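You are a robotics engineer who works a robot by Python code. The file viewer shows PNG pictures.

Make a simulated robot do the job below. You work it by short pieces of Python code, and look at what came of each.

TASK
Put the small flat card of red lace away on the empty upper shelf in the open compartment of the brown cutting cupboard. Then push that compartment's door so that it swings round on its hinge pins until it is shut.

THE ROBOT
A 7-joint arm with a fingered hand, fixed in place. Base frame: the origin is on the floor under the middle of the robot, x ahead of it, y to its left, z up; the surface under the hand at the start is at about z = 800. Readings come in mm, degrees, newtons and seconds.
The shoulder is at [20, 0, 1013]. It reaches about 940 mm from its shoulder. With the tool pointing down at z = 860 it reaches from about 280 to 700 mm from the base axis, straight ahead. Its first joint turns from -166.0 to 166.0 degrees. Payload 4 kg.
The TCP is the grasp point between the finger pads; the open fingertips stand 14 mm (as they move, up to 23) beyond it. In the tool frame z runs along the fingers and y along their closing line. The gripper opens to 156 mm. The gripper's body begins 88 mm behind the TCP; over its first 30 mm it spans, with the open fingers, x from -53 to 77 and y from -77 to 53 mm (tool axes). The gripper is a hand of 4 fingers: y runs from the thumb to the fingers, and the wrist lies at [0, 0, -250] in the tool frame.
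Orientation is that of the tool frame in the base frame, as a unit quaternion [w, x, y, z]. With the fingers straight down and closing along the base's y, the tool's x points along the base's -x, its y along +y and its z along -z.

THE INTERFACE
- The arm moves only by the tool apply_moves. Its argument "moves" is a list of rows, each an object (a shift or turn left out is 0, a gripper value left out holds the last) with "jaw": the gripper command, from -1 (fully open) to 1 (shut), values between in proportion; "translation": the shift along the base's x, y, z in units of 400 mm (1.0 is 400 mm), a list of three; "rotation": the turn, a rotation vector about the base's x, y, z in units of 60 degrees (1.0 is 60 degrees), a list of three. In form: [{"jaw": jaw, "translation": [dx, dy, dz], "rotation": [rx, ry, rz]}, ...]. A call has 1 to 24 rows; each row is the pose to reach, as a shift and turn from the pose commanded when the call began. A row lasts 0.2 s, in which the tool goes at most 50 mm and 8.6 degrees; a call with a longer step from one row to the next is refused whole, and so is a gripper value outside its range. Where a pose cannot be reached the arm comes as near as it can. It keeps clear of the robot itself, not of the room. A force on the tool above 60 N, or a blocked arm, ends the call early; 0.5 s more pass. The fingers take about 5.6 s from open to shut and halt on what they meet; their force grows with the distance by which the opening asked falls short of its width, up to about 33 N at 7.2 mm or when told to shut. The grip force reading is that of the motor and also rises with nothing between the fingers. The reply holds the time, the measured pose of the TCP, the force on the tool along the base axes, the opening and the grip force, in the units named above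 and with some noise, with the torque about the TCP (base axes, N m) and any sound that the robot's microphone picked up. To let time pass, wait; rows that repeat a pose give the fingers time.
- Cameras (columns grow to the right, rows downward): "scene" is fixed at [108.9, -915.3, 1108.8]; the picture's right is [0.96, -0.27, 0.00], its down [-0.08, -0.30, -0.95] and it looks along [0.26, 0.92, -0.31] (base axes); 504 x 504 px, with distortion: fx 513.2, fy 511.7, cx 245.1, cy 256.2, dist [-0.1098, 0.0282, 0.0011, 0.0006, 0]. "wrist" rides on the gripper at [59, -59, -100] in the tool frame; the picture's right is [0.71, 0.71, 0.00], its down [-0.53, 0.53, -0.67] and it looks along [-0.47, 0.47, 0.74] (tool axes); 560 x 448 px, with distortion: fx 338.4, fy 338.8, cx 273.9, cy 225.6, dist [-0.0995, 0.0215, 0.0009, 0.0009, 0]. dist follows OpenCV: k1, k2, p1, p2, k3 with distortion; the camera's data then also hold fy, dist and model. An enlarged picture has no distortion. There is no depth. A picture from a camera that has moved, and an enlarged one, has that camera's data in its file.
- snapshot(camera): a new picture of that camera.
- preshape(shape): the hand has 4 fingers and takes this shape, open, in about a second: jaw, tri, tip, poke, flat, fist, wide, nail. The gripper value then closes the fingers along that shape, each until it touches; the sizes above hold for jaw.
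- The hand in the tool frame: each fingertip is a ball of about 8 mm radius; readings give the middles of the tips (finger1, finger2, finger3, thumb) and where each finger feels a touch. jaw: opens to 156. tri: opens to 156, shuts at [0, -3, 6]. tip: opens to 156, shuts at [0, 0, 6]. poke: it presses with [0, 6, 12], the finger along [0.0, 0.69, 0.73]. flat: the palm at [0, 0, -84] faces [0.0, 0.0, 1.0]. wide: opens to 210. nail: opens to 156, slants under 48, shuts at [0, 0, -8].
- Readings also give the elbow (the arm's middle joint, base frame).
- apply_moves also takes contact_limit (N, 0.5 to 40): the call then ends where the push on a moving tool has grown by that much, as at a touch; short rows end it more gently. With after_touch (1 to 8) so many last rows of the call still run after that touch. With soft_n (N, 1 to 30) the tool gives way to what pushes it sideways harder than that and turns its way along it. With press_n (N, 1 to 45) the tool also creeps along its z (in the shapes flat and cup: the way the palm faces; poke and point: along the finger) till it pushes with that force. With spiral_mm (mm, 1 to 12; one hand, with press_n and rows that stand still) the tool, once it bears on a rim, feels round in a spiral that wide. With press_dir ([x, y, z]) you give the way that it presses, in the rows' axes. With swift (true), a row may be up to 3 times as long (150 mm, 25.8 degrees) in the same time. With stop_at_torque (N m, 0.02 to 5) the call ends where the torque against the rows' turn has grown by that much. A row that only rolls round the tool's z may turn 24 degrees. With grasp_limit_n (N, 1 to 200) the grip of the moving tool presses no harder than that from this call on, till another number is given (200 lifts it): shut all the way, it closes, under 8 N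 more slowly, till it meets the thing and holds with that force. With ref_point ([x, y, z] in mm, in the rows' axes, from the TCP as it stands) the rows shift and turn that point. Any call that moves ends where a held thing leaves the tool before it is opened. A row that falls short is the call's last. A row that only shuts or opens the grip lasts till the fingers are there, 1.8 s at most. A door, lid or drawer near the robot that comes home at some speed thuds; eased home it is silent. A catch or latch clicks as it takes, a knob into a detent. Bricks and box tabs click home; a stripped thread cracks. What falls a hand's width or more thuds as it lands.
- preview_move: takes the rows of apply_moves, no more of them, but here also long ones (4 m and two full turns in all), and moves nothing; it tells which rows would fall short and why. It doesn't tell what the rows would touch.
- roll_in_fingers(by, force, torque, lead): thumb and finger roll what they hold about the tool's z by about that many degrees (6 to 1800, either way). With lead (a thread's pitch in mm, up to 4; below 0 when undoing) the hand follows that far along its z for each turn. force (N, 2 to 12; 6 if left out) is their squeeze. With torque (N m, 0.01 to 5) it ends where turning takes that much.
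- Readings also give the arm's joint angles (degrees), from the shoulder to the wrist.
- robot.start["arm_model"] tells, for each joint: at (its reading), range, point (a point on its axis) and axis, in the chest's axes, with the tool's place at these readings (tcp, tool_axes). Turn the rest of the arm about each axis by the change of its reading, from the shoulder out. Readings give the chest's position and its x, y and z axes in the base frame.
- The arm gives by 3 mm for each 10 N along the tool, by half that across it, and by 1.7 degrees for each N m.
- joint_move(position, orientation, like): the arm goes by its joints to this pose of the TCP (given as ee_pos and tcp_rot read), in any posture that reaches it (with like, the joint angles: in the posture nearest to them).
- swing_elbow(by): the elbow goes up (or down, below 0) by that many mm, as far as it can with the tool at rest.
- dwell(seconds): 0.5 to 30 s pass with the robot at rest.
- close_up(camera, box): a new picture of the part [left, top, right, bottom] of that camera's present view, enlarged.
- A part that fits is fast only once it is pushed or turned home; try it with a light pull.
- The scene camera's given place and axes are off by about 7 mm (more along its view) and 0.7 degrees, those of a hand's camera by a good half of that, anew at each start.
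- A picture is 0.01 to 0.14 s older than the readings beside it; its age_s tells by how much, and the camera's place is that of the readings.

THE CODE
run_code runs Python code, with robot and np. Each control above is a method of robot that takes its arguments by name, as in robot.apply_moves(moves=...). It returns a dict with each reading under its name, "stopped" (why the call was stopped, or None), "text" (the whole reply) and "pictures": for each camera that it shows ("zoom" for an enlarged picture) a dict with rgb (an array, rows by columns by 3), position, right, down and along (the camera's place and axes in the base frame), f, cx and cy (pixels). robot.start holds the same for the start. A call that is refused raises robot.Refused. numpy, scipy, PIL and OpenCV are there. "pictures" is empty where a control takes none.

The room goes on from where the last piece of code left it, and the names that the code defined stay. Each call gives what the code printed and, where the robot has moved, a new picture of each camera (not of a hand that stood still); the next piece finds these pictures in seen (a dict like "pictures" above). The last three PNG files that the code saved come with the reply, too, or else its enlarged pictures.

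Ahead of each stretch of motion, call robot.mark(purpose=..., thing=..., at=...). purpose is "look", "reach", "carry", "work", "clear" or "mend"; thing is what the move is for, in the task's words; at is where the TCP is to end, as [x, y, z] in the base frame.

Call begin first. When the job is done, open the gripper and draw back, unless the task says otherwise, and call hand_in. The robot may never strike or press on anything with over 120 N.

Request:
begin()

```text
The code runs in /workdir/runs/start0.
clock: 0.0
ee_pos: [344.7, 338.5, 1085.3]
tcp_rot: [0.0, 0.0, 1.0, 0.001]
ft_force: [-0.3, -0.5, 0.1]
moment: [0.0, -0.02, 0.0]
grip_width: 156.0
grip_force: 0.0
shape: jaw
fingertips: [[85.8, 0.2, 6.3], [-0.3, 85.8, 5.6], [-86.2, -0.1, 6.3], [0.0, -85.7, 5.9]]
joint angles: [-0.8, 19.0, 58.4, 82.2, 163.9, -87.6, 148.3]
elbow: [144.4, 35.7, 1316.1]
chest position: [0.8, -0.1, 1012.9]
chest axes: [[1.0, 0.0, 0.0], [0.0, 1.0, 0.0], [0.0, 0.0, 1.0]]
at 0 s; pictures: scene, wrist
```

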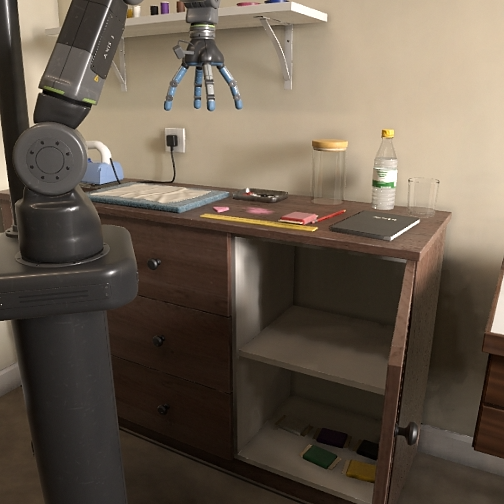

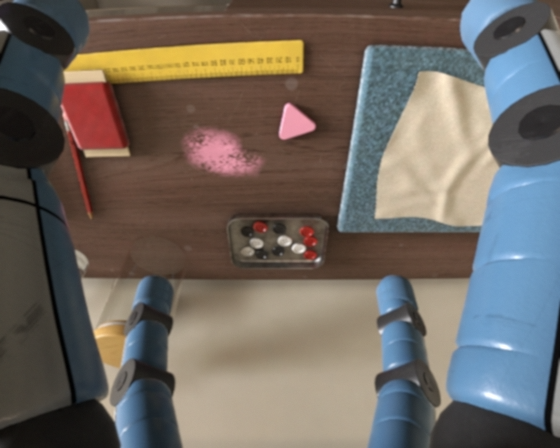

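```python
import json
print({k:v for k,v in robot.start.items() if k!='pictures'})
for k,p in robot.start['pictures'].items():
    print(k,{a:b for a,b in p.items() if a!='rgb'})
z1=robot.close_up(camera='scene',box=[255,175,355,275])
z2=robot.close_up(camera='scene',box=[210,210,504,504])
z3=robot.close_up(camera='wrist',box=[30,40,190,200])
for z in (z1,z2,z3): print(z['text'])
```

```text
{'stopped': None, 'text': 'clock: 0.0\nee_pos: [344.7, 338.5, 1085.3]\ntcp_rot: [0.0, 0.0, 1.0, 0.001]\nft_force: [-0.3, -0.5, 0.1]\nmoment: [0.0, -0.02, 0.0]\ngrip_width: 156.0\ngrip_force: 0.0\nshape: jaw\nfingertips: [[85.8, 0.2, 6.3], [-0.3, 85.8, 5.6], [-86.2, -0.1, 6.3], [0.0, -85.7, 5.9]]\njoint angles: [-0.8, 19.0, 58.4, 82.2, 163.9, -87.6, 148.3]\nelbow: [144.4, 35.7, 1316.1]\nchest position: [0.8, -0.1, 1012.9]\nchest axes: [[1.0, 0.0, 0.0], [0.0, 1.0, 0.0], [0.0, 0.0, 1.0]]', 'clock': 0.0, 'ee_pos': [344.7, 338.5, 1085.3], 'tcp_rot': [0.0, 0.0, 1.0, 0.001], 'ft_force': [-0.3, -0.5, 0.1], 'moment': [0.0, -0.02, 0.0], 'grip_width': 156.0, 'grip_force': 0.0, 'shape': 'jaw', 'fingertips': [[85.8, 0.2, 6.3], [-0.3, 85.8, 5.6], [-86.2, -0.1, 6.3], [0.0, -85.7, 5.9]], 'joint angles': [-0.8, 19.0, 58.4, 82.2, 163.9, -87.6, 148.3], 'elbow': [144.4, 35.7, 1316.1], 'chest position': [0.8, -0.1, 1012.9], 'chest axes': [[1.0, 0.0, 0.0], [0.0, 1.0, 0.0], [0.0, 0.0, 1.0]], 'arm_model': {'at': [-0.76, 19.03, 58.37, 82.2, 163.86, -87.64, 148.35], 'range': [[-164.0, 164.0], [-84.0, 118.0], [-147.0, 147.0], [2.0, 147.0], [-164.0, 164.0], [-115.0, 55.0], [-172.0, 172.0]], 'point': [[20.0, 0.0, -164.7], [20.0, 0.0, 0.0], [51.9, 0.4, 92.4], [144.2, 33.4, 301.5], [214.9, 128.4, 332.5], [344.8, 339.1, 322.3], [344.8, 339.1, 252.3]], 'axis': [[0.0, 0.0, -1.0], [-0.0132, 0.9999, 0.0], [0.326, 0.0043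, 0.9454], [-0.8118, 0.5138, 0.2776], [0.5243, 0.8505, -0.0411], [0.8513, -0.5247, 0.0002], [0.0002, 0.0, -1.0]], 'slides': [False, False, False, False, False, False, False], 'tcp': [344.9, 339.1, 71.9], 'tool_axes': [[-1.0, 0.0, -0.0002], [0.0, 1.0, 0.0], [0.0002, 0.0, -1.0]]}}
scene {'position': array([ 108.9, -915.3, 1108.8]), 'right': array([ 0.9633, -0.2685,  0.    ]), 'down': array([-0.0833, -0.2988, -0.9507]), 'along': array([ 0.2553,  0.9158, -0.3102]), 'f': 513.2, 'cx': 245.1, 'cy': 256.2, 'fy': 511.7, 'dist': array([-0.1098,  0.0282,  0.0011,  0.0006,  0.    ]), 'model': 'radial', 'age_s': 0.03}
wrist {'position': array([ 285.4,  280.6, 1186.2]), 'right': array([-0.7077,  0.7065, -0.0009]), 'down': array([0.5245, 0.5263, 0.6692]), 'along': array([ 0.4733,  0.4731, -0.7431]), 'f': 338.4, 'cx': 273.9, 'cy': 225.6, 'fy': 338.8, 'dist': array([-0.0995,  0.0215,  0.0009,  0.0009,  0.    ]), 'model': 'radial', 'age_s': 0.041}
4.99 times; it has an f, cx and cy of its own
1.63 times; it has an f, cx and cy of its own
2.53 times; it has an f, cx and cy of its own
at 0 s; pictures: 002_zoom.png, 003_zoom.png, 004_zoom.png
```

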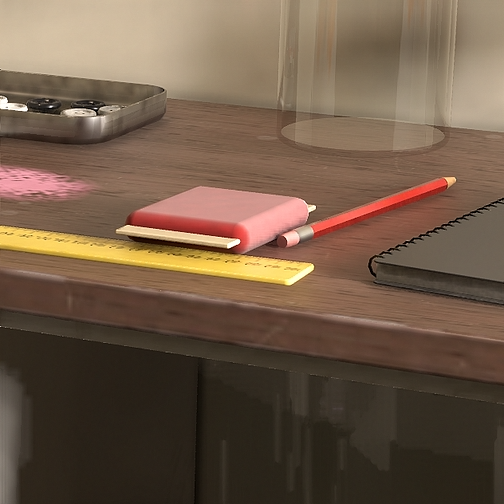

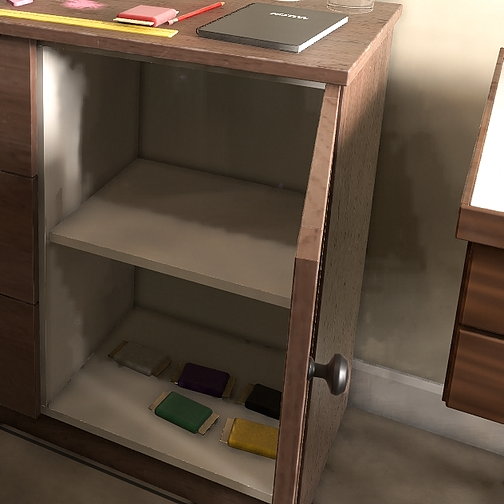

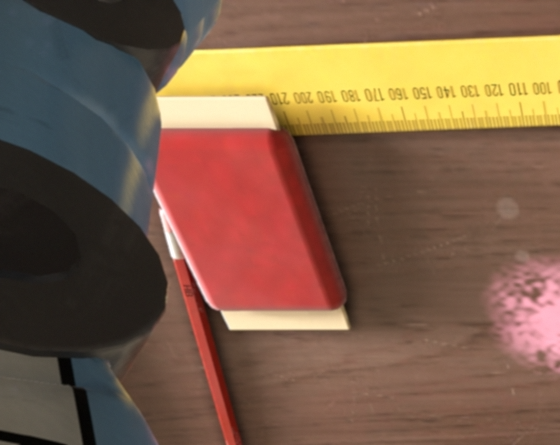

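```python
import cv2
from PIL import Image, ImageDraw
from scipy.spatial.transform import Rotation as Rot
np.set_printoptions(precision=1,suppress=True)
def ray(p,uv):
    K=np.array([[p['f'],0,p['cx']],[0,p.get('fy',p['f']),p['cy']],[0,0,1.]])
    d=p.get('dist',None)
    if d is None: d=np.zeros(5)
    n=cv2.undistortPoints(np.array([[uv]],float),K,np.array(d,float))[0,0]
    v=n[0]*np.array(p['right'])+n[1]*np.array(p['down'])+np.array(p['along'])
    return np.array(p['position'],float),v/np.linalg.norm(v)
def onz(p,uv,z):
    o,v=ray(p,uv); return o+v*(z-o[2])/v[2]
def onplane(p,uv,p0,n):
    o,v=ray(p,uv); return o+v*((np.array(p0)-o)@n)/(v@n)
def tri(*obs):
    A=np.zeros((3,3));b=np.zeros(3);R=[]
    for p,uv in obs:
        o,v=ray(p,uv);M=np.eye(3)-np.outer(v,v);A+=M;b+=M@o;R.append((M,o))
    x=np.linalg.solve(A,b)
    return x,[round(float(np.linalg.norm(M@(x-o))),1) for M,o in R]
def proj(p,X):
    X=np.atleast_2d(np.array(X,float))-np.array(p['position'])
    c=np.stack([X@np.array(p['right']),X@np.array(p['down']),X@np.array(p['along'])],1)
    K=np.array([[p['f'],0,p['cx']],[0,p.get('fy',p['f']),p['cy']],[0,0,1.]])
    d=p.get('dist',None)
    if d is None: d=np.zeros(5)
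    return cv2.projectPoints(c,np.zeros(3),np.zeros(3),K,np.array(d,float))[0][:,0]
S0=robot.start['pictures']['scene'];W0=robot.start['pictures']['wrist']
Z1=z1['pictures']['zoom'];Z2=z2['pictures']['zoom'];Z3=z3['pictures']['zoom']
print({a:b for a,b in Z1.items() if a!='rgb'})
print('card front-left corner',tri((Z1,(116,231)),(Z3,(267,97))))
print('pencil tip',tri((Z1,(457,179)),(W0,(92,219))))
print('ruler L front',tri((S0,(200.5,216)),(W0,(303,40))))
print('chalk',tri((S0,(221,208.5)),(W0,(294,121))))
print('pink',tri((S0,(260,210.5)),(W0,(216,150))))
for name,uv in [('top front right',(347,70)),('top back right',(402,5)),('top front left',(0,20))]:
    print(name,onz(Z2,uv,800))
for uv in [(100,24),(280,16),(450,20),(200,279),(350,279)]:
    print(uv,onz(W0,uv,800))
a=robot.close_up(camera='scene',box=[180,170,280,270])
b=robot.close_up(camera='scene',box=[370,190,470,290])
c=robot.close_up(camera='scene',box=[330,340,494,504])
```

```text
{'position': array([ 108.9, -915.3, 1108.8]), 'right': array([ 1. , -0.3,  0. ]), 'down': array([-0.1, -0.3, -1. ]), 'along': array([ 0.3,  0.9, -0.3]), 'f': 2559.4, 'cx': -48.9, 'cy': 409.4, 'age_s': 0.03}
card front-left corner (array([504.7, 223.4, 804.4]), [4.9, 4.9])
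pencil tip (array([733.7, 316.9, 794.9]), [4.0, 4.0])
ruler L front (array([334.9, 361.7, 796.3]), [10.0, 10.0])
chalk (array([404.2, 423.2, 797.3]), [9.4, 9.4])
pink (array([504.8, 382.5, 792.9]), [8.3, 8.3])
top front right [711.  -67.8 800. ]
top back right [1001.3  214.9  800. ]
top front left [352.6 292.3 800. ]
(100, 24) [460.2 198.5 800. ]
(280, 16) [325.7 329.  800. ]
(450, 20) [200.8 452.5 800. ]
(200, 279) [717.4 523.9 800. ]
(350, 279) [525.6 714.9 800. ]
at 0 s; pictures: 005_zoom.png, 006_zoom.png, 007_zoom.png
```

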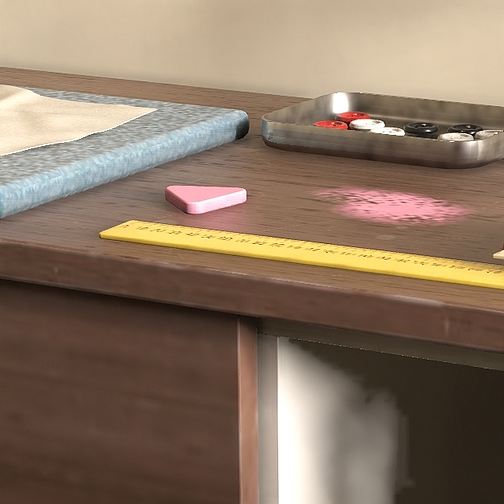

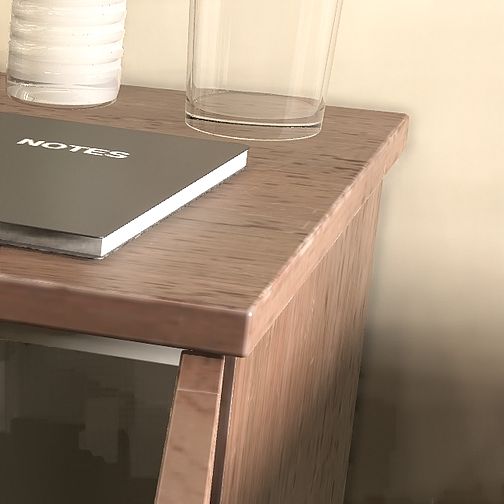

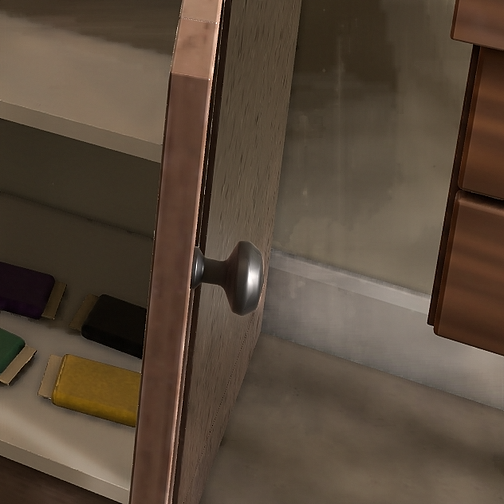

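```python
np.set_printoptions(precision=2,suppress=True)
ZA=a['pictures']['zoom'];ZB=b['pictures']['zoom'];ZC=c['pictures']['zoom']
ZD=robot.close_up(camera='scene',box=[140,0,270,130])['pictures']['zoom']
ZE=robot.close_up(camera='scene',box=[220,280,320,380])['pictures']['zoom']
ZF=robot.close_up(camera='wrist',box=[200,0,420,176])['pictures']['zoom']
```

```text
at 0 s; pictures: 008_zoom.png, 009_zoom.png, 010_zoom.png
```

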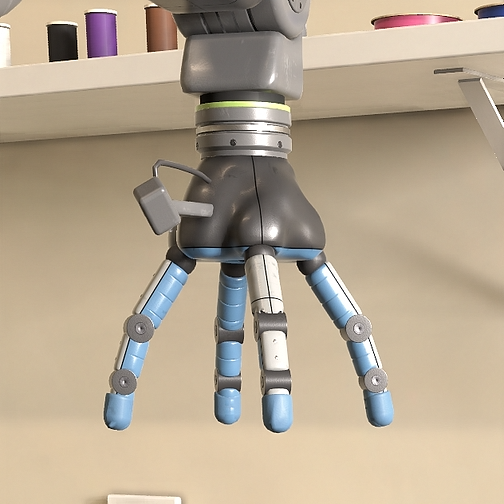

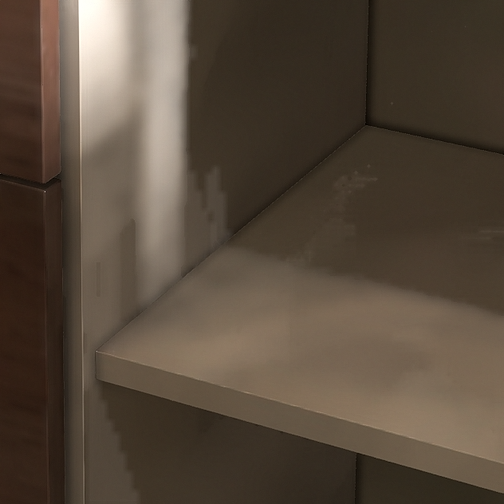

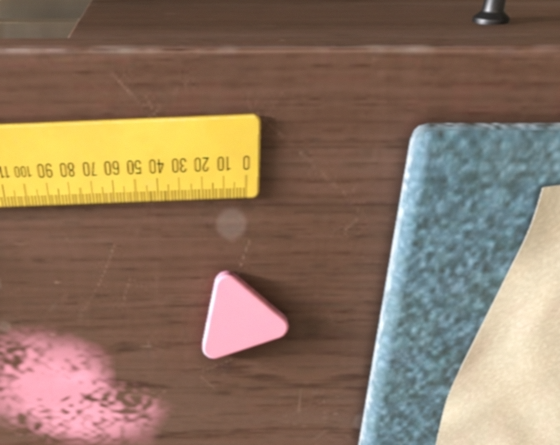

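```python
ZG=robot.close_up(camera='wrist',box=[210,170,370,298])['pictures']['zoom']
ZH=robot.close_up(camera='wrist',box=[50,170,250,380])['pictures']['zoom']
ZI=robot.close_up(camera='scene',box=[210,390,324,504])['pictures']['zoom']
```

```text
at 0 s; pictures: 011_zoom.png, 012_zoom.png, 013_zoom.png
```

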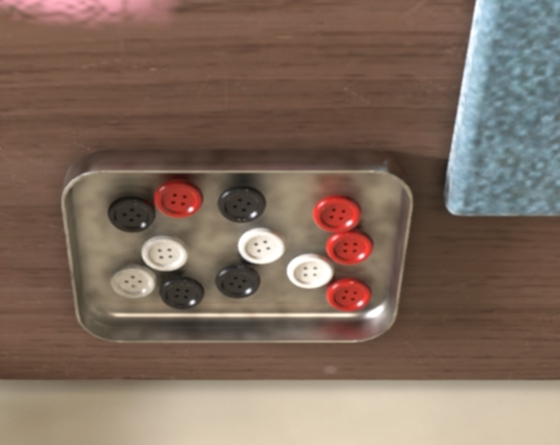

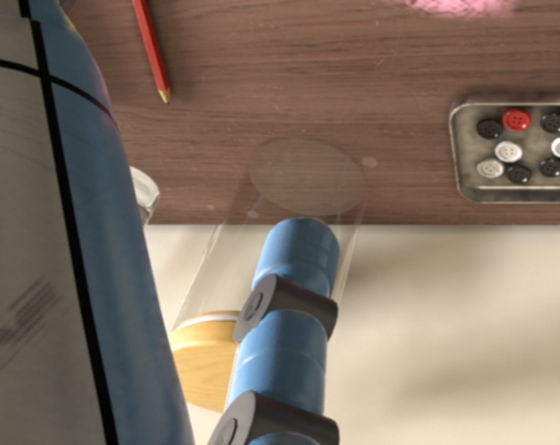

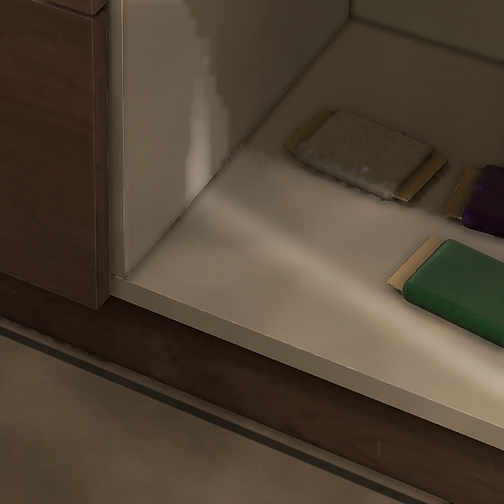

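```python
from scipy.optimize import least_squares
def adj(p,d):
    q=dict(p);R=Rot.from_rotvec(np.radians(d[3:6])).as_matrix()
    q['position']=np.array(p['position'])+d[:3]
    for k in('right','down','along'): q[k]=R@np.array(p[k])
    return q
tcp0=np.array(robot.start['ee_pos'])
known=[(ZD,(118,417),tcp0+[-86,0,-6]),(ZD,(379,414),tcp0+[86,0,-6]),(ZD,(278,419),tcp0+[0,-86,-6]),(ZD,(228,412),tcp0+[0,86,-6])]
# (scene pic, uv, wrist pic, uv, height over top or None)
pairs=[(Z1,(116,231),Z3,(267,97),None),(Z1,(457,179),ZH,(167,103),3.5),
 (ZA,(99,232),ZF,(260,114),3),(ZA,(134,220),ZF,(259,197),3),
 (ZA,(165,187),ZF,(288,326),None),(ZA,(351,116),ZG,(349,295),None),(ZA,(421,128),ZG,(238,280),None),(ZA,(366,124),ZG,(310,270),None),(ZA,(467,128),ZG,(181,291),None),
 (Z1,(363,135),ZH,(308,176),3)]
def res(x):
    ds,dw,zt=x[:6],x[6:12],x[12];r=[]
    r+=list(ds[:3]/6)+list(ds[3:]/0.5)+list(dw[:3]/3)+list(dw[3:]/0.3)+[(zt-800)/8]
    for p,uv,X in known: r+=list((proj(adj(p,ds),X)[0]-uv)/2.)
    for i,(p,uv,q,uw,h) in enumerate(pairs):
        X=x[13+3*i:16+3*i]
        r+=list((proj(adj(p,ds),X)[0]-uv)/2.)+list((proj(adj(q,dw),X)[0]-uw)/2.)
        if h is not None: r.append((X[2]-zt-h)/1.5)
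    A=onz(adj(ZF,dw),(246,162),zt+3);B=onz(adj(Z3,dw),(303,97),zt+3)
    r.append((np.linalg.norm(A-B)-200)/1.5)
    return np.array(r)
x0=np.r_[np.zeros(12),800,np.concatenate([tri((p,uv),(q,uw))[0] for p,uv,q,uw,h in pairs])]
sol=least_squares(res,x0);print(sol.x[:13],sol.cost);print(sol.x[13:].reshape(-1,3));print(res(sol.x))
ds,dw,zt=sol.x[:6],sol.x[6:12],sol.x[12]
s=lambda p:adj(p,ds); w=lambda p:adj(p,dw)
print('front edge wrist');
for uv in [(0,51),(280,49),(550,48)]: print(onz(w(ZF),uv,zt))
print('back edge wrist')
for p,uv in [(ZH,(160,224)),(ZH,(550,224)),(ZG,(550,380))]: print(onz(w(p),uv,zt))
print('front edge scene')
for p,uv in [(ZA,(0,240)),(ZA,(500,307)),(Z1,(0,268)),(Z1,(500,345)),(ZB,(0,277)),(ZB,(248,312)),(ZB,(408,114))]: print(onz(s(p),uv,zt))
```

```text
[ -1.23   1.21   2.82   0.19   0.29   0.39   3.48  -0.65  -1.99   0.03
  -0.2   -0.11 800.72] 4.230203695990502
[[498.16 225.2  812.4 ]
 [721.37 314.75 804.01]
 [329.28 360.9  803.96]
 [352.37 386.03 803.36]
 [381.89 441.94 807.36]
 [534.43 607.43 807.91]
 [566.03 564.43 806.32]
 [536.68 582.41 807.29]
 [590.24 550.22 807.22]
 [718.46 432.51 803.87]]
[-0.2   0.2   0.47  0.39  0.57  0.77  1.16 -0.22 -0.66  0.12 -0.67 -0.38
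  0.09  0.54  0.09 -0.   -0.1  -0.14 -0.05  0.06  0.21  0.48 -0.28  0.33
 -0.33  0.16 -0.28  0.17 -0.28 -0.14 -0.58  0.18 -0.38  0.26  0.16 -0.69
 -0.08 -0.51  0.28 -0.24  0.39 -0.08  0.29 -0.2   0.45 -0.22  0.28 -0.26
 -0.07  0.04 -0.05  0.05  0.24 -0.12  0.15 -0.14 -0.56  0.36 -0.36  0.37
 -0.24  0.33 -0.27  0.4   0.1   0.27]
front edge wrist
[389.67 268.38 800.72]
[307.56 349.61 800.72]
[228.9  427.89 800.72]
back edge wrist
[869.57 374.09 800.72]
[622.46 619.96 800.72]
[508.16 735.98 800.72]
front edge scene
[280.28 372.   800.72]
[484.03 174.47 800.72]
[436.62 215.57 800.72]
[604.75  32.56 800.72]
[631.64  14.34 800.72]
[705.37 -59.89 800.72]
[999.39 234.08 800.72]
at 0 s; pictures: none, as the robot has not moved
```

```python
U=np.array([1,-1,0])/2**.5;V=np.array([1,1,0])/2**.5;Zv=np.array([0,0,1.])
C=np.stack([U,V,Zv],1)  # cupboard->base
tc=lambda X:C.T@np.array(X,float); tb=lambda X:C@np.array(X,float)
def onv(p,uv,v): return tc(onplane(p,uv,V*v,V))
def onu(p,uv,u): return tc(onplane(p,uv,U*u,U))
print('top corner',tc(onz(s(ZB),(248,312),zt)),tc(onz(s(ZB),(408,114),zt)))
print('top corner lower',onv(s(ZB),(245,357),460),onv(s(ZB),(248,312),460))
for v in (470,480,490):
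  print('v',v)
  print(' partition front right edge top',onv(s(ZA),(278,337),v),'mid',onv(s(ZE),(81,350),v),'bottom',onv(s(ZI),(125,277),v))
  print(' rail lower edge',onv(s(ZA),(500,370),v),onv(s(ZB),(0,339),v),onv(s(ZB),(178,365),v))
  print(' bottom front edge',onv(s(ZI),(500,424),v))
  u=onv(s(ZE),(81,350),v)[0]
  A=onu(s(ZE),(97,351),u);B=onu(s(ZE),(367,125),u)
  print(' shelf front-left',A,'back-left',B,'lower',onu(s(ZE),(97,379),u))
  print(' shelf front edge',tc(onz(s(ZE),(500,458),A[2])),tc(onz(s(ZC),(162,146),A[2])))
  print(' plinth',onu(s(ZI),(350,17),u))
print('door')
for z in (770,775):
  print(z,[tc(onz(s(p),uv,z)) for p,uv in [(ZB,(181,354)),(ZB,(224,358)),(ZC,(171,74)),(ZC,(209,80))]])
print('card')
for n,p,uv,z in [('cardboard FL',w(Z3),(267,97),zt+9),('cardboard BL',w(Z3),(351,329),zt+9),('cardboard BR',w(Z3),(229,329),zt+9),('lace top FL',w(Z3),(277,130),zt+16),('lace top BL',w(Z3),(333,309),zt+16),('lace top BR',w(Z3),(212,308),zt+16),('pencil end',w(Z3),(165,213),zt+4),('pencil',w(Z3),(232,440),zt+4),('ruler back',w(Z3),(300,135),zt+3),('ruler front',w(Z3),(300,45),zt+3),
 ('s FL',s(Z1),(116,231),zt+9),('s FR',s(Z1),(229,244),zt+9),('s BR',s(Z1),(316,206),zt+9),('s pencil end',s(Z1),(282,241),zt+4),('ruler FR',s(Z1),(291,281),zt+3),('ruler BR',s(Z1),(314,264),zt+3)]:
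  print(n,tc(onz(p,uv,z)))
print('jar',tc([718,432,800]),'tcp',tc(tcp0))
print('notebook',[tc(onz(s(S0),uv,zt)) for uv in [(331,231),(390,241),(419,223)]])
print('bottle',tc(onz(s(ZB),(63,95),zt)))
ZJ=robot.close_up(camera='scene',box=[268,185,332,249])['pictures']['zoom']
ZK=robot.close_up(camera='wrist',box=[45,62,165,162])['pictures']['zoom']
ZL=robot.close_up(camera='wrist',box=[70,0,250,100])['pictures']['zoom']
```

```text
top corner [541.12 456.43 800.72] [541.15 872.19 800.72]
top corner lower [541.19 460.   780.01] [540.49 460.   799.64]
v 470
 partition front right edge top [ 96.03 470.   768.54] mid [ 94.1 470.  456. ] bottom [ 94.46 470.   115.36]
 rail lower edge [217.27 470.   768.92] [434.83 470.   768.31] [512.34 470.   768.79]
 bottom front edge [364.4  470.   114.44]
 shelf front-left [ 94.1  486.63 447.57] back-left [ 94.1  832.68 448.44] lower [ 94.1  486.32 430.81]
 shelf front edge [324.3  489.48 447.57] [491.18 483.79 447.57]
 plinth [ 94.1  831.52 112.84]
v 480
 partition front right edge top [ 90.   480.   765.25] mid [ 88.06 480.   449.7 ] bottom [ 88.43 480.   105.78]
 rail lower edge [212.42 480.   765.62] [432.06 480.   765.01] [510.32 480.   765.5 ]
 bottom front edge [360.96 480.   104.85]
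 shelf front-left [ 88.06 496.79 441.18] back-left [ 88.06 846.17 442.07] lower [ 88.06 496.47 424.27]
 shelf front edge [320.48 499.67 441.18] [488.95 493.92 441.18]
 plinth [ 88.06 845.   103.24]
v 490
 partition front right edge top [ 83.98 490.   761.95] mid [ 82.02 490.   443.4 ] bottom [ 82.39 490.    96.21]
 rail lower edge [207.56 490.   762.33] [429.29 490.   761.71] [508.3 490.  762.2]
 bottom front edge [357.52 490.    95.26]
 shelf front-left [ 82.02 506.95 434.8 ] back-left [ 82.02 859.66 435.69] lower [ 82.02 506.63 417.72]
 shelf front edge [316.65 509.86 434.8 ] [486.73 504.05 434.8 ]
 plinth [ 82.02 858.47  93.63]
door
770 [array([510.73, 481.99, 770.  ]), array([528.13, 485.36, 770.  ]), array([591.41,  31.93, 770.  ]), array([607.62,  34.99, 770.  ])]
775 [array([513.83, 466.59, 775.  ]), array([530.97, 469.91, 775.  ]), array([593.33,  23.12, 775.  ]), array([609.3 ,  26.14, 775.  ])]
card
cardboard FL [194.73 512.53 809.72]
cardboard BL [191.74 620.4  809.72]
cardboard BR [252.27 620.43 809.72]
lace top FL [191.66 523.27 816.72]
lace top BL [193.72 605.51 816.72]
lace top BR [251.39 605.01 816.72]
pencil end [261.52 563.57 804.72]
pencil [281.06 693.34 804.72]
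ruler back [189.05 529.62 803.72]
ruler front [177.43 494.69 803.72]
s FL [188.39 519.98 809.72]
s FR [247.01 522.68 809.72]
s BR [253.93 614.88 809.72]
s pencil end [259.34 558.48 804.72]
ruler FR [290.62 494.75 803.72]
ruler BR [288.23 528.47 803.72]
jar [202.23 813.17 800.  ] tcp [   4.38  483.1  1085.3 ]
notebook [array([324.13, 521.92, 800.72]), array([466.35, 506.11, 800.72]), array([488.42, 701.25, 800.72])]
bottle [361.21 830.14 800.72]
at 0 s; pictures: 014_zoom.png, 015_zoom.png, 016_zoom.png
```

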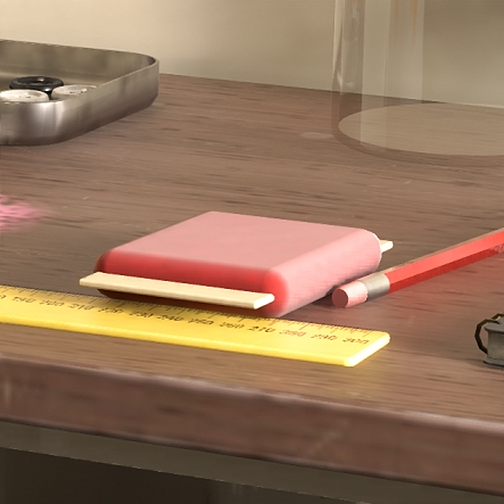

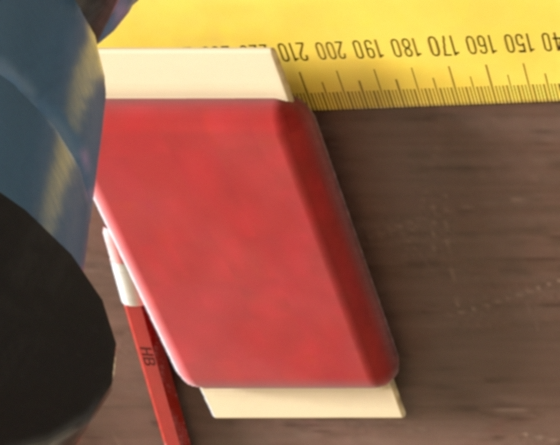

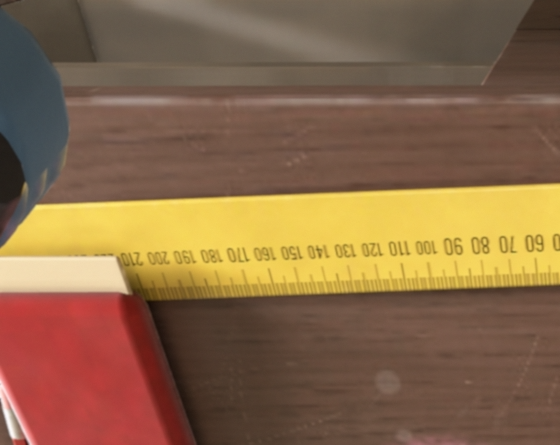

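```python
robot.mark(purpose='reach',thing='card of red lace',at=[round(float(x)) for x in tb([221,538,822])])
r=robot.preshape(shape='tip');print(r['text'])
ZM=robot.close_up(camera='scene',box=[140,0,270,130])['pictures']['zoom']
ZN=robot.close_up(camera='scene',box=[0,0,280,280])['pictures']['zoom']
ZO=robot.close_up(camera='wrist',box=[30,40,190,200])['pictures']['zoom']
```

```text
clock: 0.9
ee_pos: [344.7, 338.5, 1085.3]
tcp_rot: [0.0, 0.0, 1.0, 0.001]
ft_force: [0.3, -0.4, -0.6]
moment: [0.01, 0.0, 0.02]
grip_width: 156.1
grip_force: 0.1
shape: tip
fingertips: [[112.5, 0.0, -10.9], [-0.3, 85.8, 5.6], [-112.8, -0.1, -9.9], [0.0, -85.7, 5.9]]
joint angles: [-0.8, 19.0, 58.4, 82.2, 163.9, -87.6, 148.4]
elbow: [144.4, 35.7, 1316.1]
chest position: [0.8, -0.1, 1012.9]
chest axes: [[1.0, 0.0, 0.0], [0.0, 1.0, 0.0], [0.0, 0.0, 1.0]]
at 1 s; pictures: scene, wrist, 018_zoom.png, 019_zoom.png, 020_zoom.png
```

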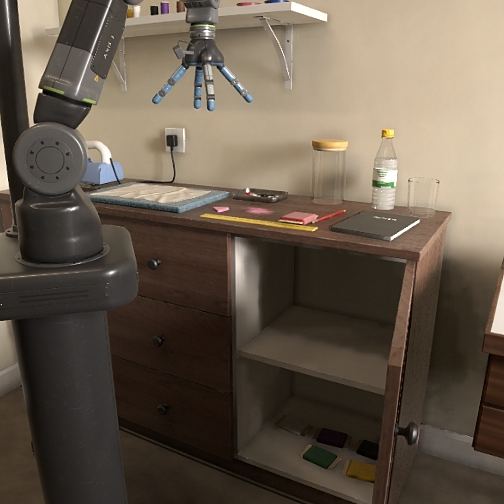

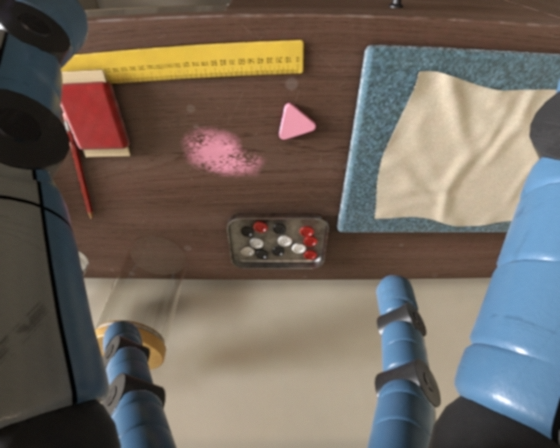

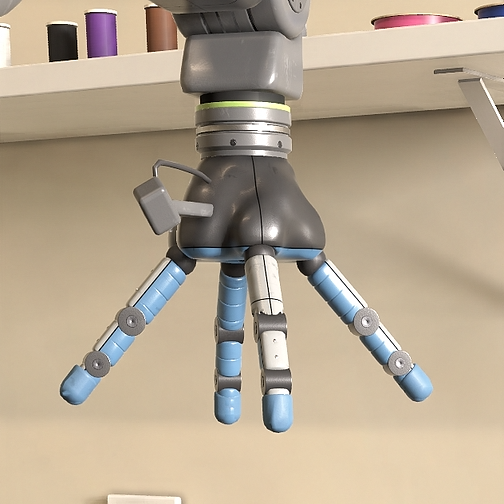

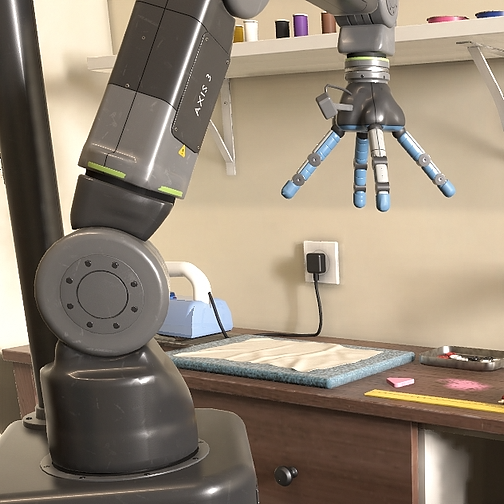

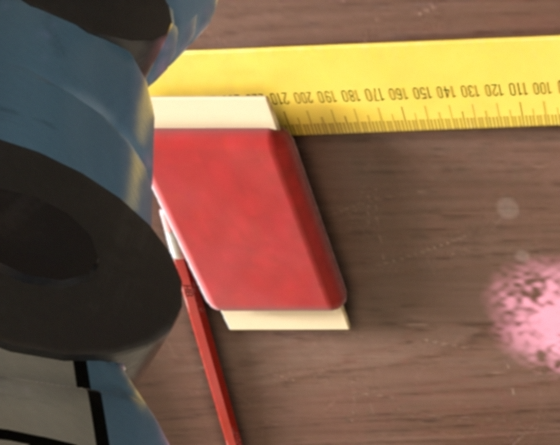

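```python
AM=robot.start['arm_model'];CH=np.array([0.8,-0.1,1012.9])*[0,0,1]
def fk(q):
    R=np.eye(3);t=np.zeros(3);P=[];A=[]
    for i in range(7):
        p=np.array(AM['point'][i]);a=np.array(AM['axis'][i]);a=a/np.linalg.norm(a)
        P.append(R@p+t+CH);A.append(R@a)
        Ri=Rot.from_rotvec(a*np.radians(q[i]-AM['at'][i])).as_matrix()
        t=R@(p-Ri@p)+t;R=R@Ri
    return R@np.array(AM['tcp'])+t+CH,R@np.array(AM['tool_axes']).T,np.array(P),np.array(A)
def ik(q,pos,Rm,it=30):
    q=np.array(q,float)
    for _ in range(it):
        p,R,P,A=fk(q)
        e=np.r_[(pos-p)/1000,Rot.from_matrix(Rm@R.T).as_rotvec()*0.3]
        J=np.vstack([np.cross(A,(p-P)/1000).T,A.T*0.3])
        q+=np.degrees(J.T@np.linalg.solve(J@J.T+1e-5*np.eye(6),e))
    return q
def quat2R(q): return Rot.from_quat([q[1],q[2],q[3],q[0]]).as_matrix()
def tiltR(th,yaw=0):
    c_,s_=np.cos(np.radians(th)),np.sin(np.radians(th))
    x=np.array([0,-c_,-s_]);z=np.array([0,s_,-c_]);y=np.cross(z,x)
    return Rot.from_euler('z',yaw,degrees=True).as_matrix()@C@np.stack([x,y,z],1)
def slerp(R0,R1,t): return Rot.from_rotvec(Rot.from_matrix(R1@R0.T).as_rotvec()*t).as_matrix()@R0
cur={'p':np.array(r['ee_pos']),'R':quat2R(r['tcp_rot'])}
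def rows_of(poses):
    out=[]
    for P in poses:
        d={'translation':((P[0]-cur['p'])/400).tolist(),'rotation':(np.degrees(Rot.from_matrix(P[1]@cur['R'].T).as_rotvec())/60).tolist()}
        if len(P)>2 and P[2] is not None: d['jaw']=float(P[2])
        out.append(d)
    return out
def steps(poses):
    pp=[(cur['p'],cur['R'])]+[(P[0],P[1]) for P in poses]
    return [(round(float(np.linalg.norm(b[0]-a[0])),1),round(float(np.degrees(Rot.from_matrix(b[1]@a[1].T).magnitude())),1)) for a,b in zip(pp,pp[1:])]
def go(poses,**kw):
    global r
    r=robot.apply_moves(moves=rows_of(poses),**kw)
    if r['stopped'] or 'press_n' in kw or 'soft_n' in kw: cur['p']=np.array(r['ee_pos']);cur['R']=quat2R(r['tcp_rot'])
    else: cur['p']=np.array(poses[-1][0]);cur['R']=poses[-1][1]
    print(r['text']);print('stopped',r['stopped'],'tcp uvz',tc(r['ee_pos']),'elbow uvz',tc(r['elbow']))
    return r
def tips(r): return np.array([tc(np.array(r['ee_pos'])+quat2R(r['tcp_rot'])@np.array(t)) for t in r['fingertips']])
jaw=lambda wd:1-wd/78
ease=lambda t:t*t*(3-2*t)
def pinch2tcp(X,R,zt_=14.5): return tb(X)-R[:,2]*zt_
def segdist(P,a,b):
    t=np.clip((P-a)@(b-a)/((b-a)@(b-a)),0,1);return np.linalg.norm(P-a-t*(b-a))
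for th in (30,35,40):
  Rg=tiltR(th);q=np.array(r['joint angles']);p0,R0=cur['p'],cur['R']
  print('tilt',th)
  for X in [(221,538,890),(221,543,811),(240,360,860),(270,340,700),(280,400,520),(280,560,455)]:
    p1=pinch2tcp(X,Rg)
    for t in np.linspace(0,1,15): q=ik(q,p0+(p1-p0)*t,slerp(R0,Rg,t),5)
    p0,R0=p1,Rg
    p,R,P,A=fk(q);e=tc(P[3]);f0=tc(P[4]);wr=tc(P[5])
    print(X,q.round(),'elbow',e.round(),'wrist',wr.round(),'edge dist',round(segdist(np.array([457,780.]),f0[1:],wr[1:])),round(segdist(np.array([457,801.]),f0[1:],wr[1:])))
Rg=tiltR(35)
pv=robot.preview_move(moves=rows_of([(pinch2tcp(X,Rg),Rg) for X in [(221,538,890),(221,543,811),(240,360,860),(270,340,700),(280,400,520),(280,560,455)]]))
print(pv)
print('side unit',onv(s(S0),(473,447),872),onv(s(S0),(473,447),600),onv(s(S0),(473,447),450), tc(onz(s(S0),(485,333),750)))
```

```text
tilt 30
(221, 538, 890) [ 33.  29.  60. 111. 154. -28.  83.] elbow [ 179.   83. 1288.] wrist [ 221.  405. 1119.] edge dist 343 323
(221, 543, 811) [ 22.  35.  47. 112. 147. -18.  88.] elbow [ 196.  121. 1264.] wrist [ 221.  411. 1040.] edge dist 265 244
(240, 360, 860) [ 86.  29.  92. 138. 157. -22.  65.] elbow [ 157.  -62. 1298.] wrist [ 240.  227. 1089.] edge dist 385 369
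(270, 340, 700) [ 49.  40.  41. 136. 144.   3.  63.] elbow [ 245.   24. 1245.] wrist [270. 207. 929.] edge dist 291 281
(280, 400, 520) [ 22.  69.  19. 111. 149.  16.  58.] elbow [ 301.  149. 1095.] wrist [280. 267. 749.] edge dist 192 196
(280, 560, 455) [  5.  87.  23.  76. 155.   2.  62.] elbow [256. 235. 995.] wrist [280. 427. 684.] edge dist 71 81
tilt 35
(221, 538, 890) [ 36.  28.  61. 115. 158. -20.  79.] elbow [ 177.   73. 1292.] wrist [ 221.  386. 1107.] edge dist 335 314
(221, 543, 811) [ 23.  34.  45. 116. 151.  -9.  83.] elbow [ 192.  116. 1268.] wrist [ 221.  391. 1028.] edge dist 257 236
(240, 360, 860) [ 90.  33.  93. 141. 154. -17.  64.] elbow [ 166.  -83. 1287.] wrist [ 240.  208. 1077.] edge dist 388 372
(270, 340, 700) [ 55.  44.  43. 137. 144.   7.  58.] elbow [ 259.   -2. 1230.] wrist [270. 188. 917.] edge dist 302 293
(280, 400, 520) [ 30.  73.  24. 112. 148.  19.  51.] elbow [ 321.  112. 1075.] wrist [280. 248. 737.] edge dist 213 219
(280, 560, 455) [ 11.  90.  27.  78. 155.   7.  55.] elbow [273. 212. 982.] wrist [280. 408. 672.] edge dist 96 106
tilt 40
(221, 538, 890) [ 39.  28.  62. 119. 162. -12.  73.] elbow [ 178.   64. 1293.] wrist [ 221.  368. 1093.] edge dist 325 305
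(221, 543, 811) [ 25.  34.  45. 119. 158.  -1.  75.] elbow [ 196.  110. 1268.] wrist [ 221.  373. 1014.] edge dist 249 229
(240, 360, 860) [ 92.  37.  92. 143. 152. -12.  62.] elbow [ 174. -102. 1274.] wrist [ 240.  190. 1063.] edge dist 389 374
(270, 340, 700) [ 61.  49.  46. 138. 143.  10.  52.] elbow [ 273.  -33. 1208.] wrist [270. 170. 903.] edge dist 312 305
(280, 400, 520) [ 38.  78.  28. 112. 145.  21.  45.] elbow [ 335.   70. 1048.] wrist [280. 230. 723.] edge dist 234 240
(280, 560, 455) [ 17.  94.  32.  79. 153.  11.  49.] elbow [290. 184. 961.] wrist [280. 390. 658.] edge dist 122 133
{'stopped': None, 'text': 'every row is in reach\nfingertips at the last pose, as now bent (base frame): [[519.0, 123.0, 410.0], [530.0, 256.0, 462.0], [650.0, 254.0, 540.0], [651.0, 134.0, 462.0]]', 'every row is in reach': '', 'fingertips at the last pose, as now bent (base frame)': [[519.0, 123.0, 410.0], [530.0, 256.0, 462.0], [650.0, 254.0, 540.0], [651.0, 134.0, 462.0]], 'pictures': {}}
side unit [694.77 872.    81.09] [700.   600.   275.45] [702.88 450.   382.63] [694.26 237.44 750.  ]
at 1 s; pictures: scene, wrist
```

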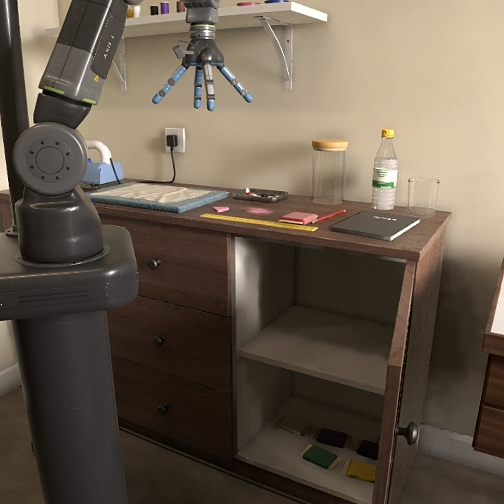

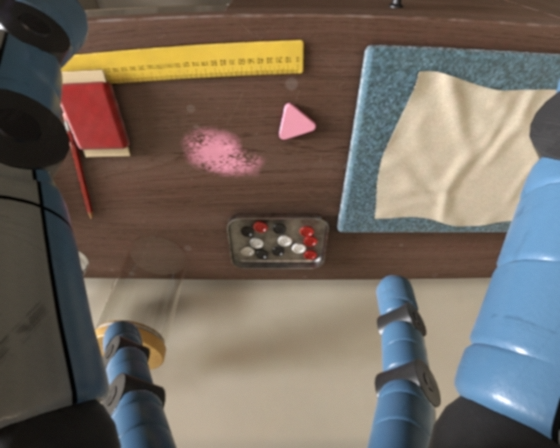

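```python
Rg=tiltR(35);p0,R0=cur['p'],cur['R'];p1=pinch2tcp((221,535,880),Rg)
robot.mark(purpose='reach',thing='card of red lace',at=[round(float(x)) for x in pinch2tcp((221,542,811),Rg)])
N=14;poses=[]
pm=p0+(p1-p0)*np.array([0.9,0.9,0.3])
for i in range(1,N+1):
    t=ease(i/N);poses.append(((1-t)**2*p0+2*t*(1-t)*pm+t*t*p1,slerp(R0,Rg,t),jaw(156+(88-156)*min(1,i/12))))
print(steps(poses));go(poses);print(tips(r))
H1=r
```

```text
[(6.0, 0.8), (16.5, 2.3), (24.4, 3.5), (29.6, 4.5), (32.4, 5.3), (33.1, 5.8), (32.2, 6.0), (30.4, 6.0), (27.9, 5.8), (24.9, 5.3), (21.3, 4.5), (16.8, 3.5), (11.1, 2.3), (4.0, 0.8)]
clock: 4.3
ee_pos: [528.3, 215.3, 891.4]
tcp_rot: [0.277, -0.365, 0.881, 0.117]
ft_force: [-0.3, -0.8, -0.1]
moment: [0.04, -0.04, 0.02]
grip_width: 86.1
grip_force: 0.0
shape: tip
fingertips: [[112.6, 0.5, -8.7], [0.1, 51.0, 6.3], [-113.5, -0.4, -9.1], [-0.4, -51.3, 7.5]]
joint angles: [44.6, 41.7, 74.8, 115.7, 123.3, -26.8, 105.0]
elbow: [205.7, -131.4, 1249.3]
joints allow a turn about the tool's z of: [100.0, -290.0]
chest position: [0.8, -0.1, 1012.9]
chest axes: [[1.0, 0.0, 0.0], [0.0, 1.0, 0.0], [0.0, 0.0, 1.0]]
stopped None tcp uvz [221.32 525.8  891.4 ] elbow uvz [ 238.37   52.54 1249.3 ]
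[[220.73 428.58 833.94]
 [170.3  529.27 886.38]
 [221.89 613.56 963.96]
 [272.59 530.51 885.28]]
at 4 s; pictures: scene, wrist
```

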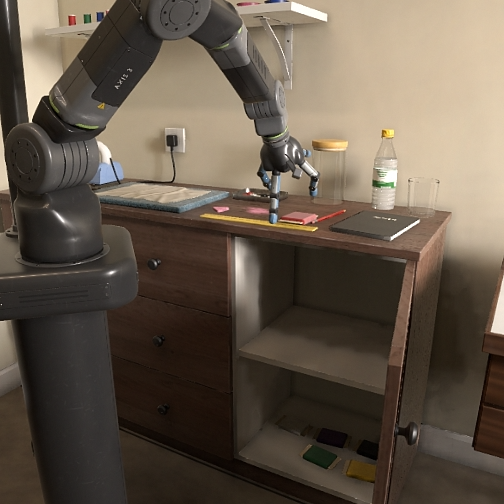

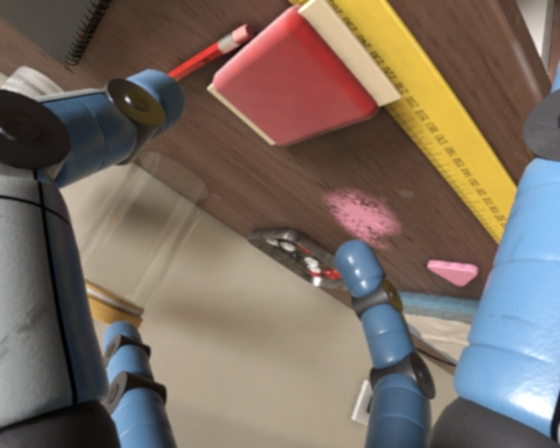

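```python
W1=seen['wrist'];S1=seen['scene']
Y1=robot.close_up(camera='wrist',box=[190,0,410,176])['pictures']['zoom']
Y2=robot.close_up(camera='wrist',box=[340,0,560,176])['pictures']['zoom']
Y3=robot.close_up(camera='scene',box=[235,125,345,235])['pictures']['zoom']
print({a:b for a,b in W1.items() if a!='rgb'})
```

```text
{'position': array([494.8, 101.5, 939.2]), 'right': array([-0.91,  0.09, -0.4 ]), 'down': array([-0.34,  0.4 ,  0.85]), 'along': array([ 0.24,  0.91, -0.34]), 'f': 338.4, 'cx': 273.9, 'cy': 225.6, 'fy': 338.8, 'dist': array([-0.1 ,  0.02,  0.  ,  0.  ,  0.  ]), 'model': 'radial', 'age_s': 0.025}
at 4 s; pictures: 026_zoom.png, 027_zoom.png, 028_zoom.png
```

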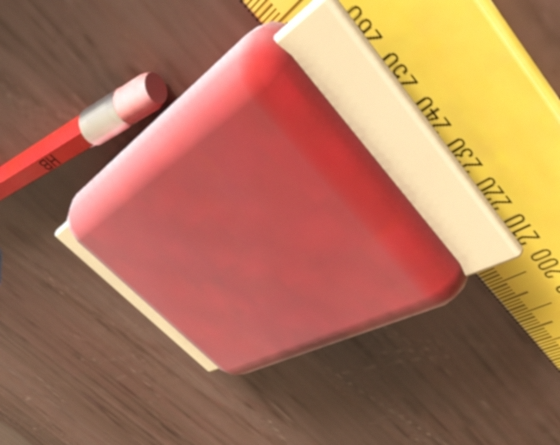

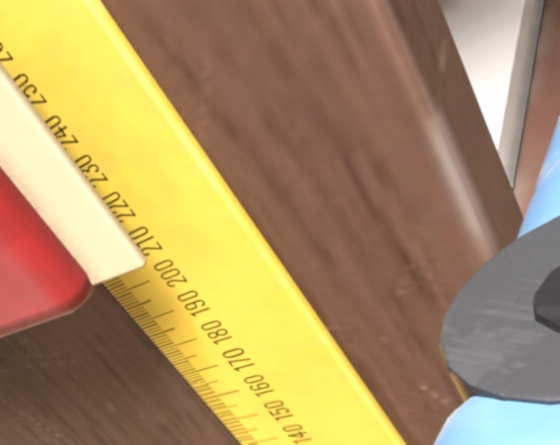

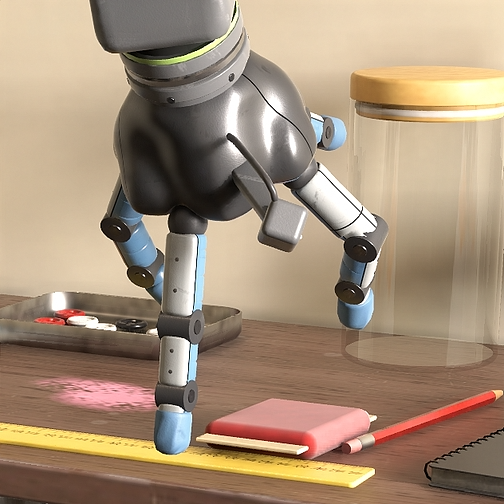

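```python
def adjc(p,d):
    B=np.stack([p['right'],p['down'],p['along']],1)
    return adj(p,np.r_[B@d[:3],B@d[3:]])
def isS(p): return abs(p['position'][1]+915.3)<1
T1=tips(H1)
known=[(ZD,(118,417),tcp0+[-86,0,-6]),(ZD,(379,414),tcp0+[86,0,-6]),(ZD,(278,419),tcp0+[0,-86,-6]),(ZD,(228,412),tcp0+[0,86,-6]),
       (Y3,(172,438),tb(T1[0])),(Y3,(354,313),tb(T1[3]))]
pts={'cFL':([(Z1,(116,231)),(Z3,(267,97)),(Y1,(521,252))],None),
 'cBL':([(Z3,(348,329)),(Y1,(211,371))],None),
 'cBR':([(Z3,(229,329)),(Y1,(55,235)),(Z1,(316,206))],None),
 'pencil tip':([(Z1,(457,179)),(ZH,(167,103))],3.5),
 'pencil end':([(ZJ,(340,297)),(Y1,(156,88))],3.5),
 'rulerFL':([(ZA,(99,232)),(ZF,(260,114))],3),'rulerBL':([(ZA,(134,220)),(ZF,(259,197))],3),
 'r200':([(Z3,(303,97)),(Y2,(169,271))],3),'r150':([(Z3,(423,93)),(Y2,(275,413))],3),
 'chalk':([(ZA,(165,187)),(ZF,(288,326)),(W1,(461,285))],None),
 'b1':([(ZA,(351,116)),(ZG,(349,295))],None),'b2':([(ZA,(421,128)),(ZG,(238,280))],None),'b3':([(ZA,(366,124)),(ZG,(310,270))],None),'b4':([(ZA,(467,128)),(ZG,(181,291))],None),
 'jar':([(Z1,(363,135)),(ZH,(308,176))],3)}
def BA():
    global ds,dw,zt,cam,P3
    names=list(pts)
    def res(x):
        ds,dw,zt=x[:6],x[6:12],x[12];r=[]
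        cam=lambda p:adj(p,ds) if isS(p) else adjc(p,dw)
        r+=list(ds[:3]/6)+list(ds[3:]/0.5)+list(dw[:3]/3)+list(dw[3:]/0.3)+[(zt-800)/8]
        for p,uv,X in known: r+=list((proj(cam(p),X)[0]-uv)/2.)
        for i,n in enumerate(names):
            X=x[13+3*i:16+3*i];obs,h=pts[n]
            for p,uv in obs: r+=list((proj(cam(p),X)[0]-uv)/2.)
            if h is not None: r.append((X[2]-zt-h)/1.)
        A=onz(cam(ZF),(246,162),zt+3);B=onz(cam(Z3),(303,97),zt+3)
        r.append((np.linalg.norm(A-B)-200)/2.5)
        return np.array(r)
    x0=np.r_[np.zeros(12),800,np.concatenate([tri(*pts[n][0])[0] for n in names])]
    sol=least_squares(res,x0);print(sol.x[:13],sol.cost,np.abs(sol.fun).max())
    ds,dw,zt=sol.x[:6],sol.x[6:12],sol.x[12]
    cam=lambda p:adj(p,ds) if isS(p) else adjc(p,dw)
    P3={n:tc(sol.x[13+3*i:16+3*i]) for i,n in enumerate(names)}
    for n in names: print(n,P3[n])
BA()
print('ruler back',[tc(onz(cam(Y1),uv,zt+3)) for uv in [(243,0),(482,275),(558,366)]])
print('top edge highlight',[tc(onz(cam(Y2),uv,zt-1)) for uv in [(380,0),(436,130),(485,230)]])
print('top lower edge',[tc(onz(cam(Y2),uv,zt-21)) for uv in [(440,0),(520,205)]])
print('top edge W0',[tc(onz(cam(ZL),uv,zt-21)) for uv in [(100,86),(470,86)]],[tc(onz(cam(ZL),uv,zt-1)) for uv in [(100,101),(470,99)]])
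print('card lace',[tc(onz(cam(Y1),uv,z)) for uv,z in [((275,38),P3['cFL'][2]),((467,274),P3['cFL'][2]),((250,33),zt+5),((90,180),zt+5),((440,308),zt+16),((250,371),zt+16)]])
```

```text
[  0.02   0.92   3.29   0.16   0.18   0.45  -1.75   1.39   3.85  -0.4
   0.01   0.   800.13] 6.9601660287979445 1.3322972009428375
cFL [191.31 515.32 811.76]
cBL [191.03 624.24 808.39]
cBR [250.44 624.86 808.45]
pencil tip [286.   737.83 803.57]
pencil end [257.43 565.18 803.69]
rulerFL [-24.54 491.48 803.13]
rulerBL [-26.02 525.67 802.73]
r200 [180.91 518.06 802.95]
r150 [130.17 516.78 803.49]
chalk [-45.03 586.87 806.08]
b1 [-54.96 813.55 806.88]
b2 [ -1.79 805.2  805.45]
b3 [-35.47 797.2  806.32]
b4 [ 25.54 812.24 806.44]
jar [200.25 819.6  803.29]
ruler back [array([257.39, 535.59, 803.13]), array([183.75, 532.04, 803.13]), array([151.76, 531.15, 803.13])]
top edge highlight [array([210.28, 468.48, 799.13]), array([185.55, 468.45, 799.13]), array([162.31, 467.66, 799.13])]
top lower edge [array([195.63, 467.49, 779.13]), array([149.38, 467.34, 779.13])]
top edge W0 [array([193.61, 467.86, 779.13]), array([ 61.92, 467.72, 779.13])] [array([185.91, 469.03, 799.13]), array([ 59.53, 468.31, 799.13])]
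card lace [array([250.74, 528.44, 811.76]), array([191.21, 528.  , 811.76]), array([252.92, 537.25, 805.13]), array([253.71, 601.23, 805.13]), array([188.67, 535.11, 816.13]), array([191.17, 599.1 , 816.13])]
at 4 s; pictures: none, as the robot has not moved
```

```python
p0=cur['p'];p1=pinch2tcp((221,549,811),Rg,6.5)
robot.mark(purpose='reach',thing='card of red lace',at=[round(float(x)) for x in p1])
N=7
poses=[(p0+(p1-p0)*ease(i/N),Rg) for i in range(1,N+1)]
go(poses);print(tips(r))
Y4=robot.close_up(camera='scene',box=[250,170,334,254])['pictures']['zoom']
Y5=robot.close_up(camera='wrist',box=[90,40,420,304])['pictures']['zoom']
```

```text
clock: 6.3
ee_pos: [541.7, 229.4, 817.7]
tcp_rot: [0.276, -0.365, 0.882, 0.116]
ft_force: [0.9, 0.8, 0.4]
moment: [-0.04, 0.0, 0.01]
grip_width: 87.3
grip_force: 0.0
shape: tip
fingertips: [[111.9, -0.5, -8.9], [-0.1, 52.0, 5.3], [-112.6, 0.3, -8.5], [0.7, -51.8, 6.1]]
joint angles: [30.8, 44.0, 57.6, 113.9, 113.1, -16.9, 114.4]
elbow: [242.9, -95.4, 1235.8]
joints allow a turn about the tool's z of: [100.0, -290.0]
chest position: [0.8, -0.1, 1012.9]
chest axes: [[1.0, 0.0, 0.0], [0.0, 1.0, 0.0], [0.0, 0.0, 1.0]]
stopped None tcp uvz [220.83 545.25 817.7 ] elbow uvz [ 239.21  104.3  1235.8 ]
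[[221.18 448.31 761.1 ]
 [168.82 548.34 813.57]
 [220.72 632.83 888.98]
 [272.61 548.18 812.13]]
at 6 s; pictures: scene, wrist, 030_zoom.png, 031_zoom.png
```

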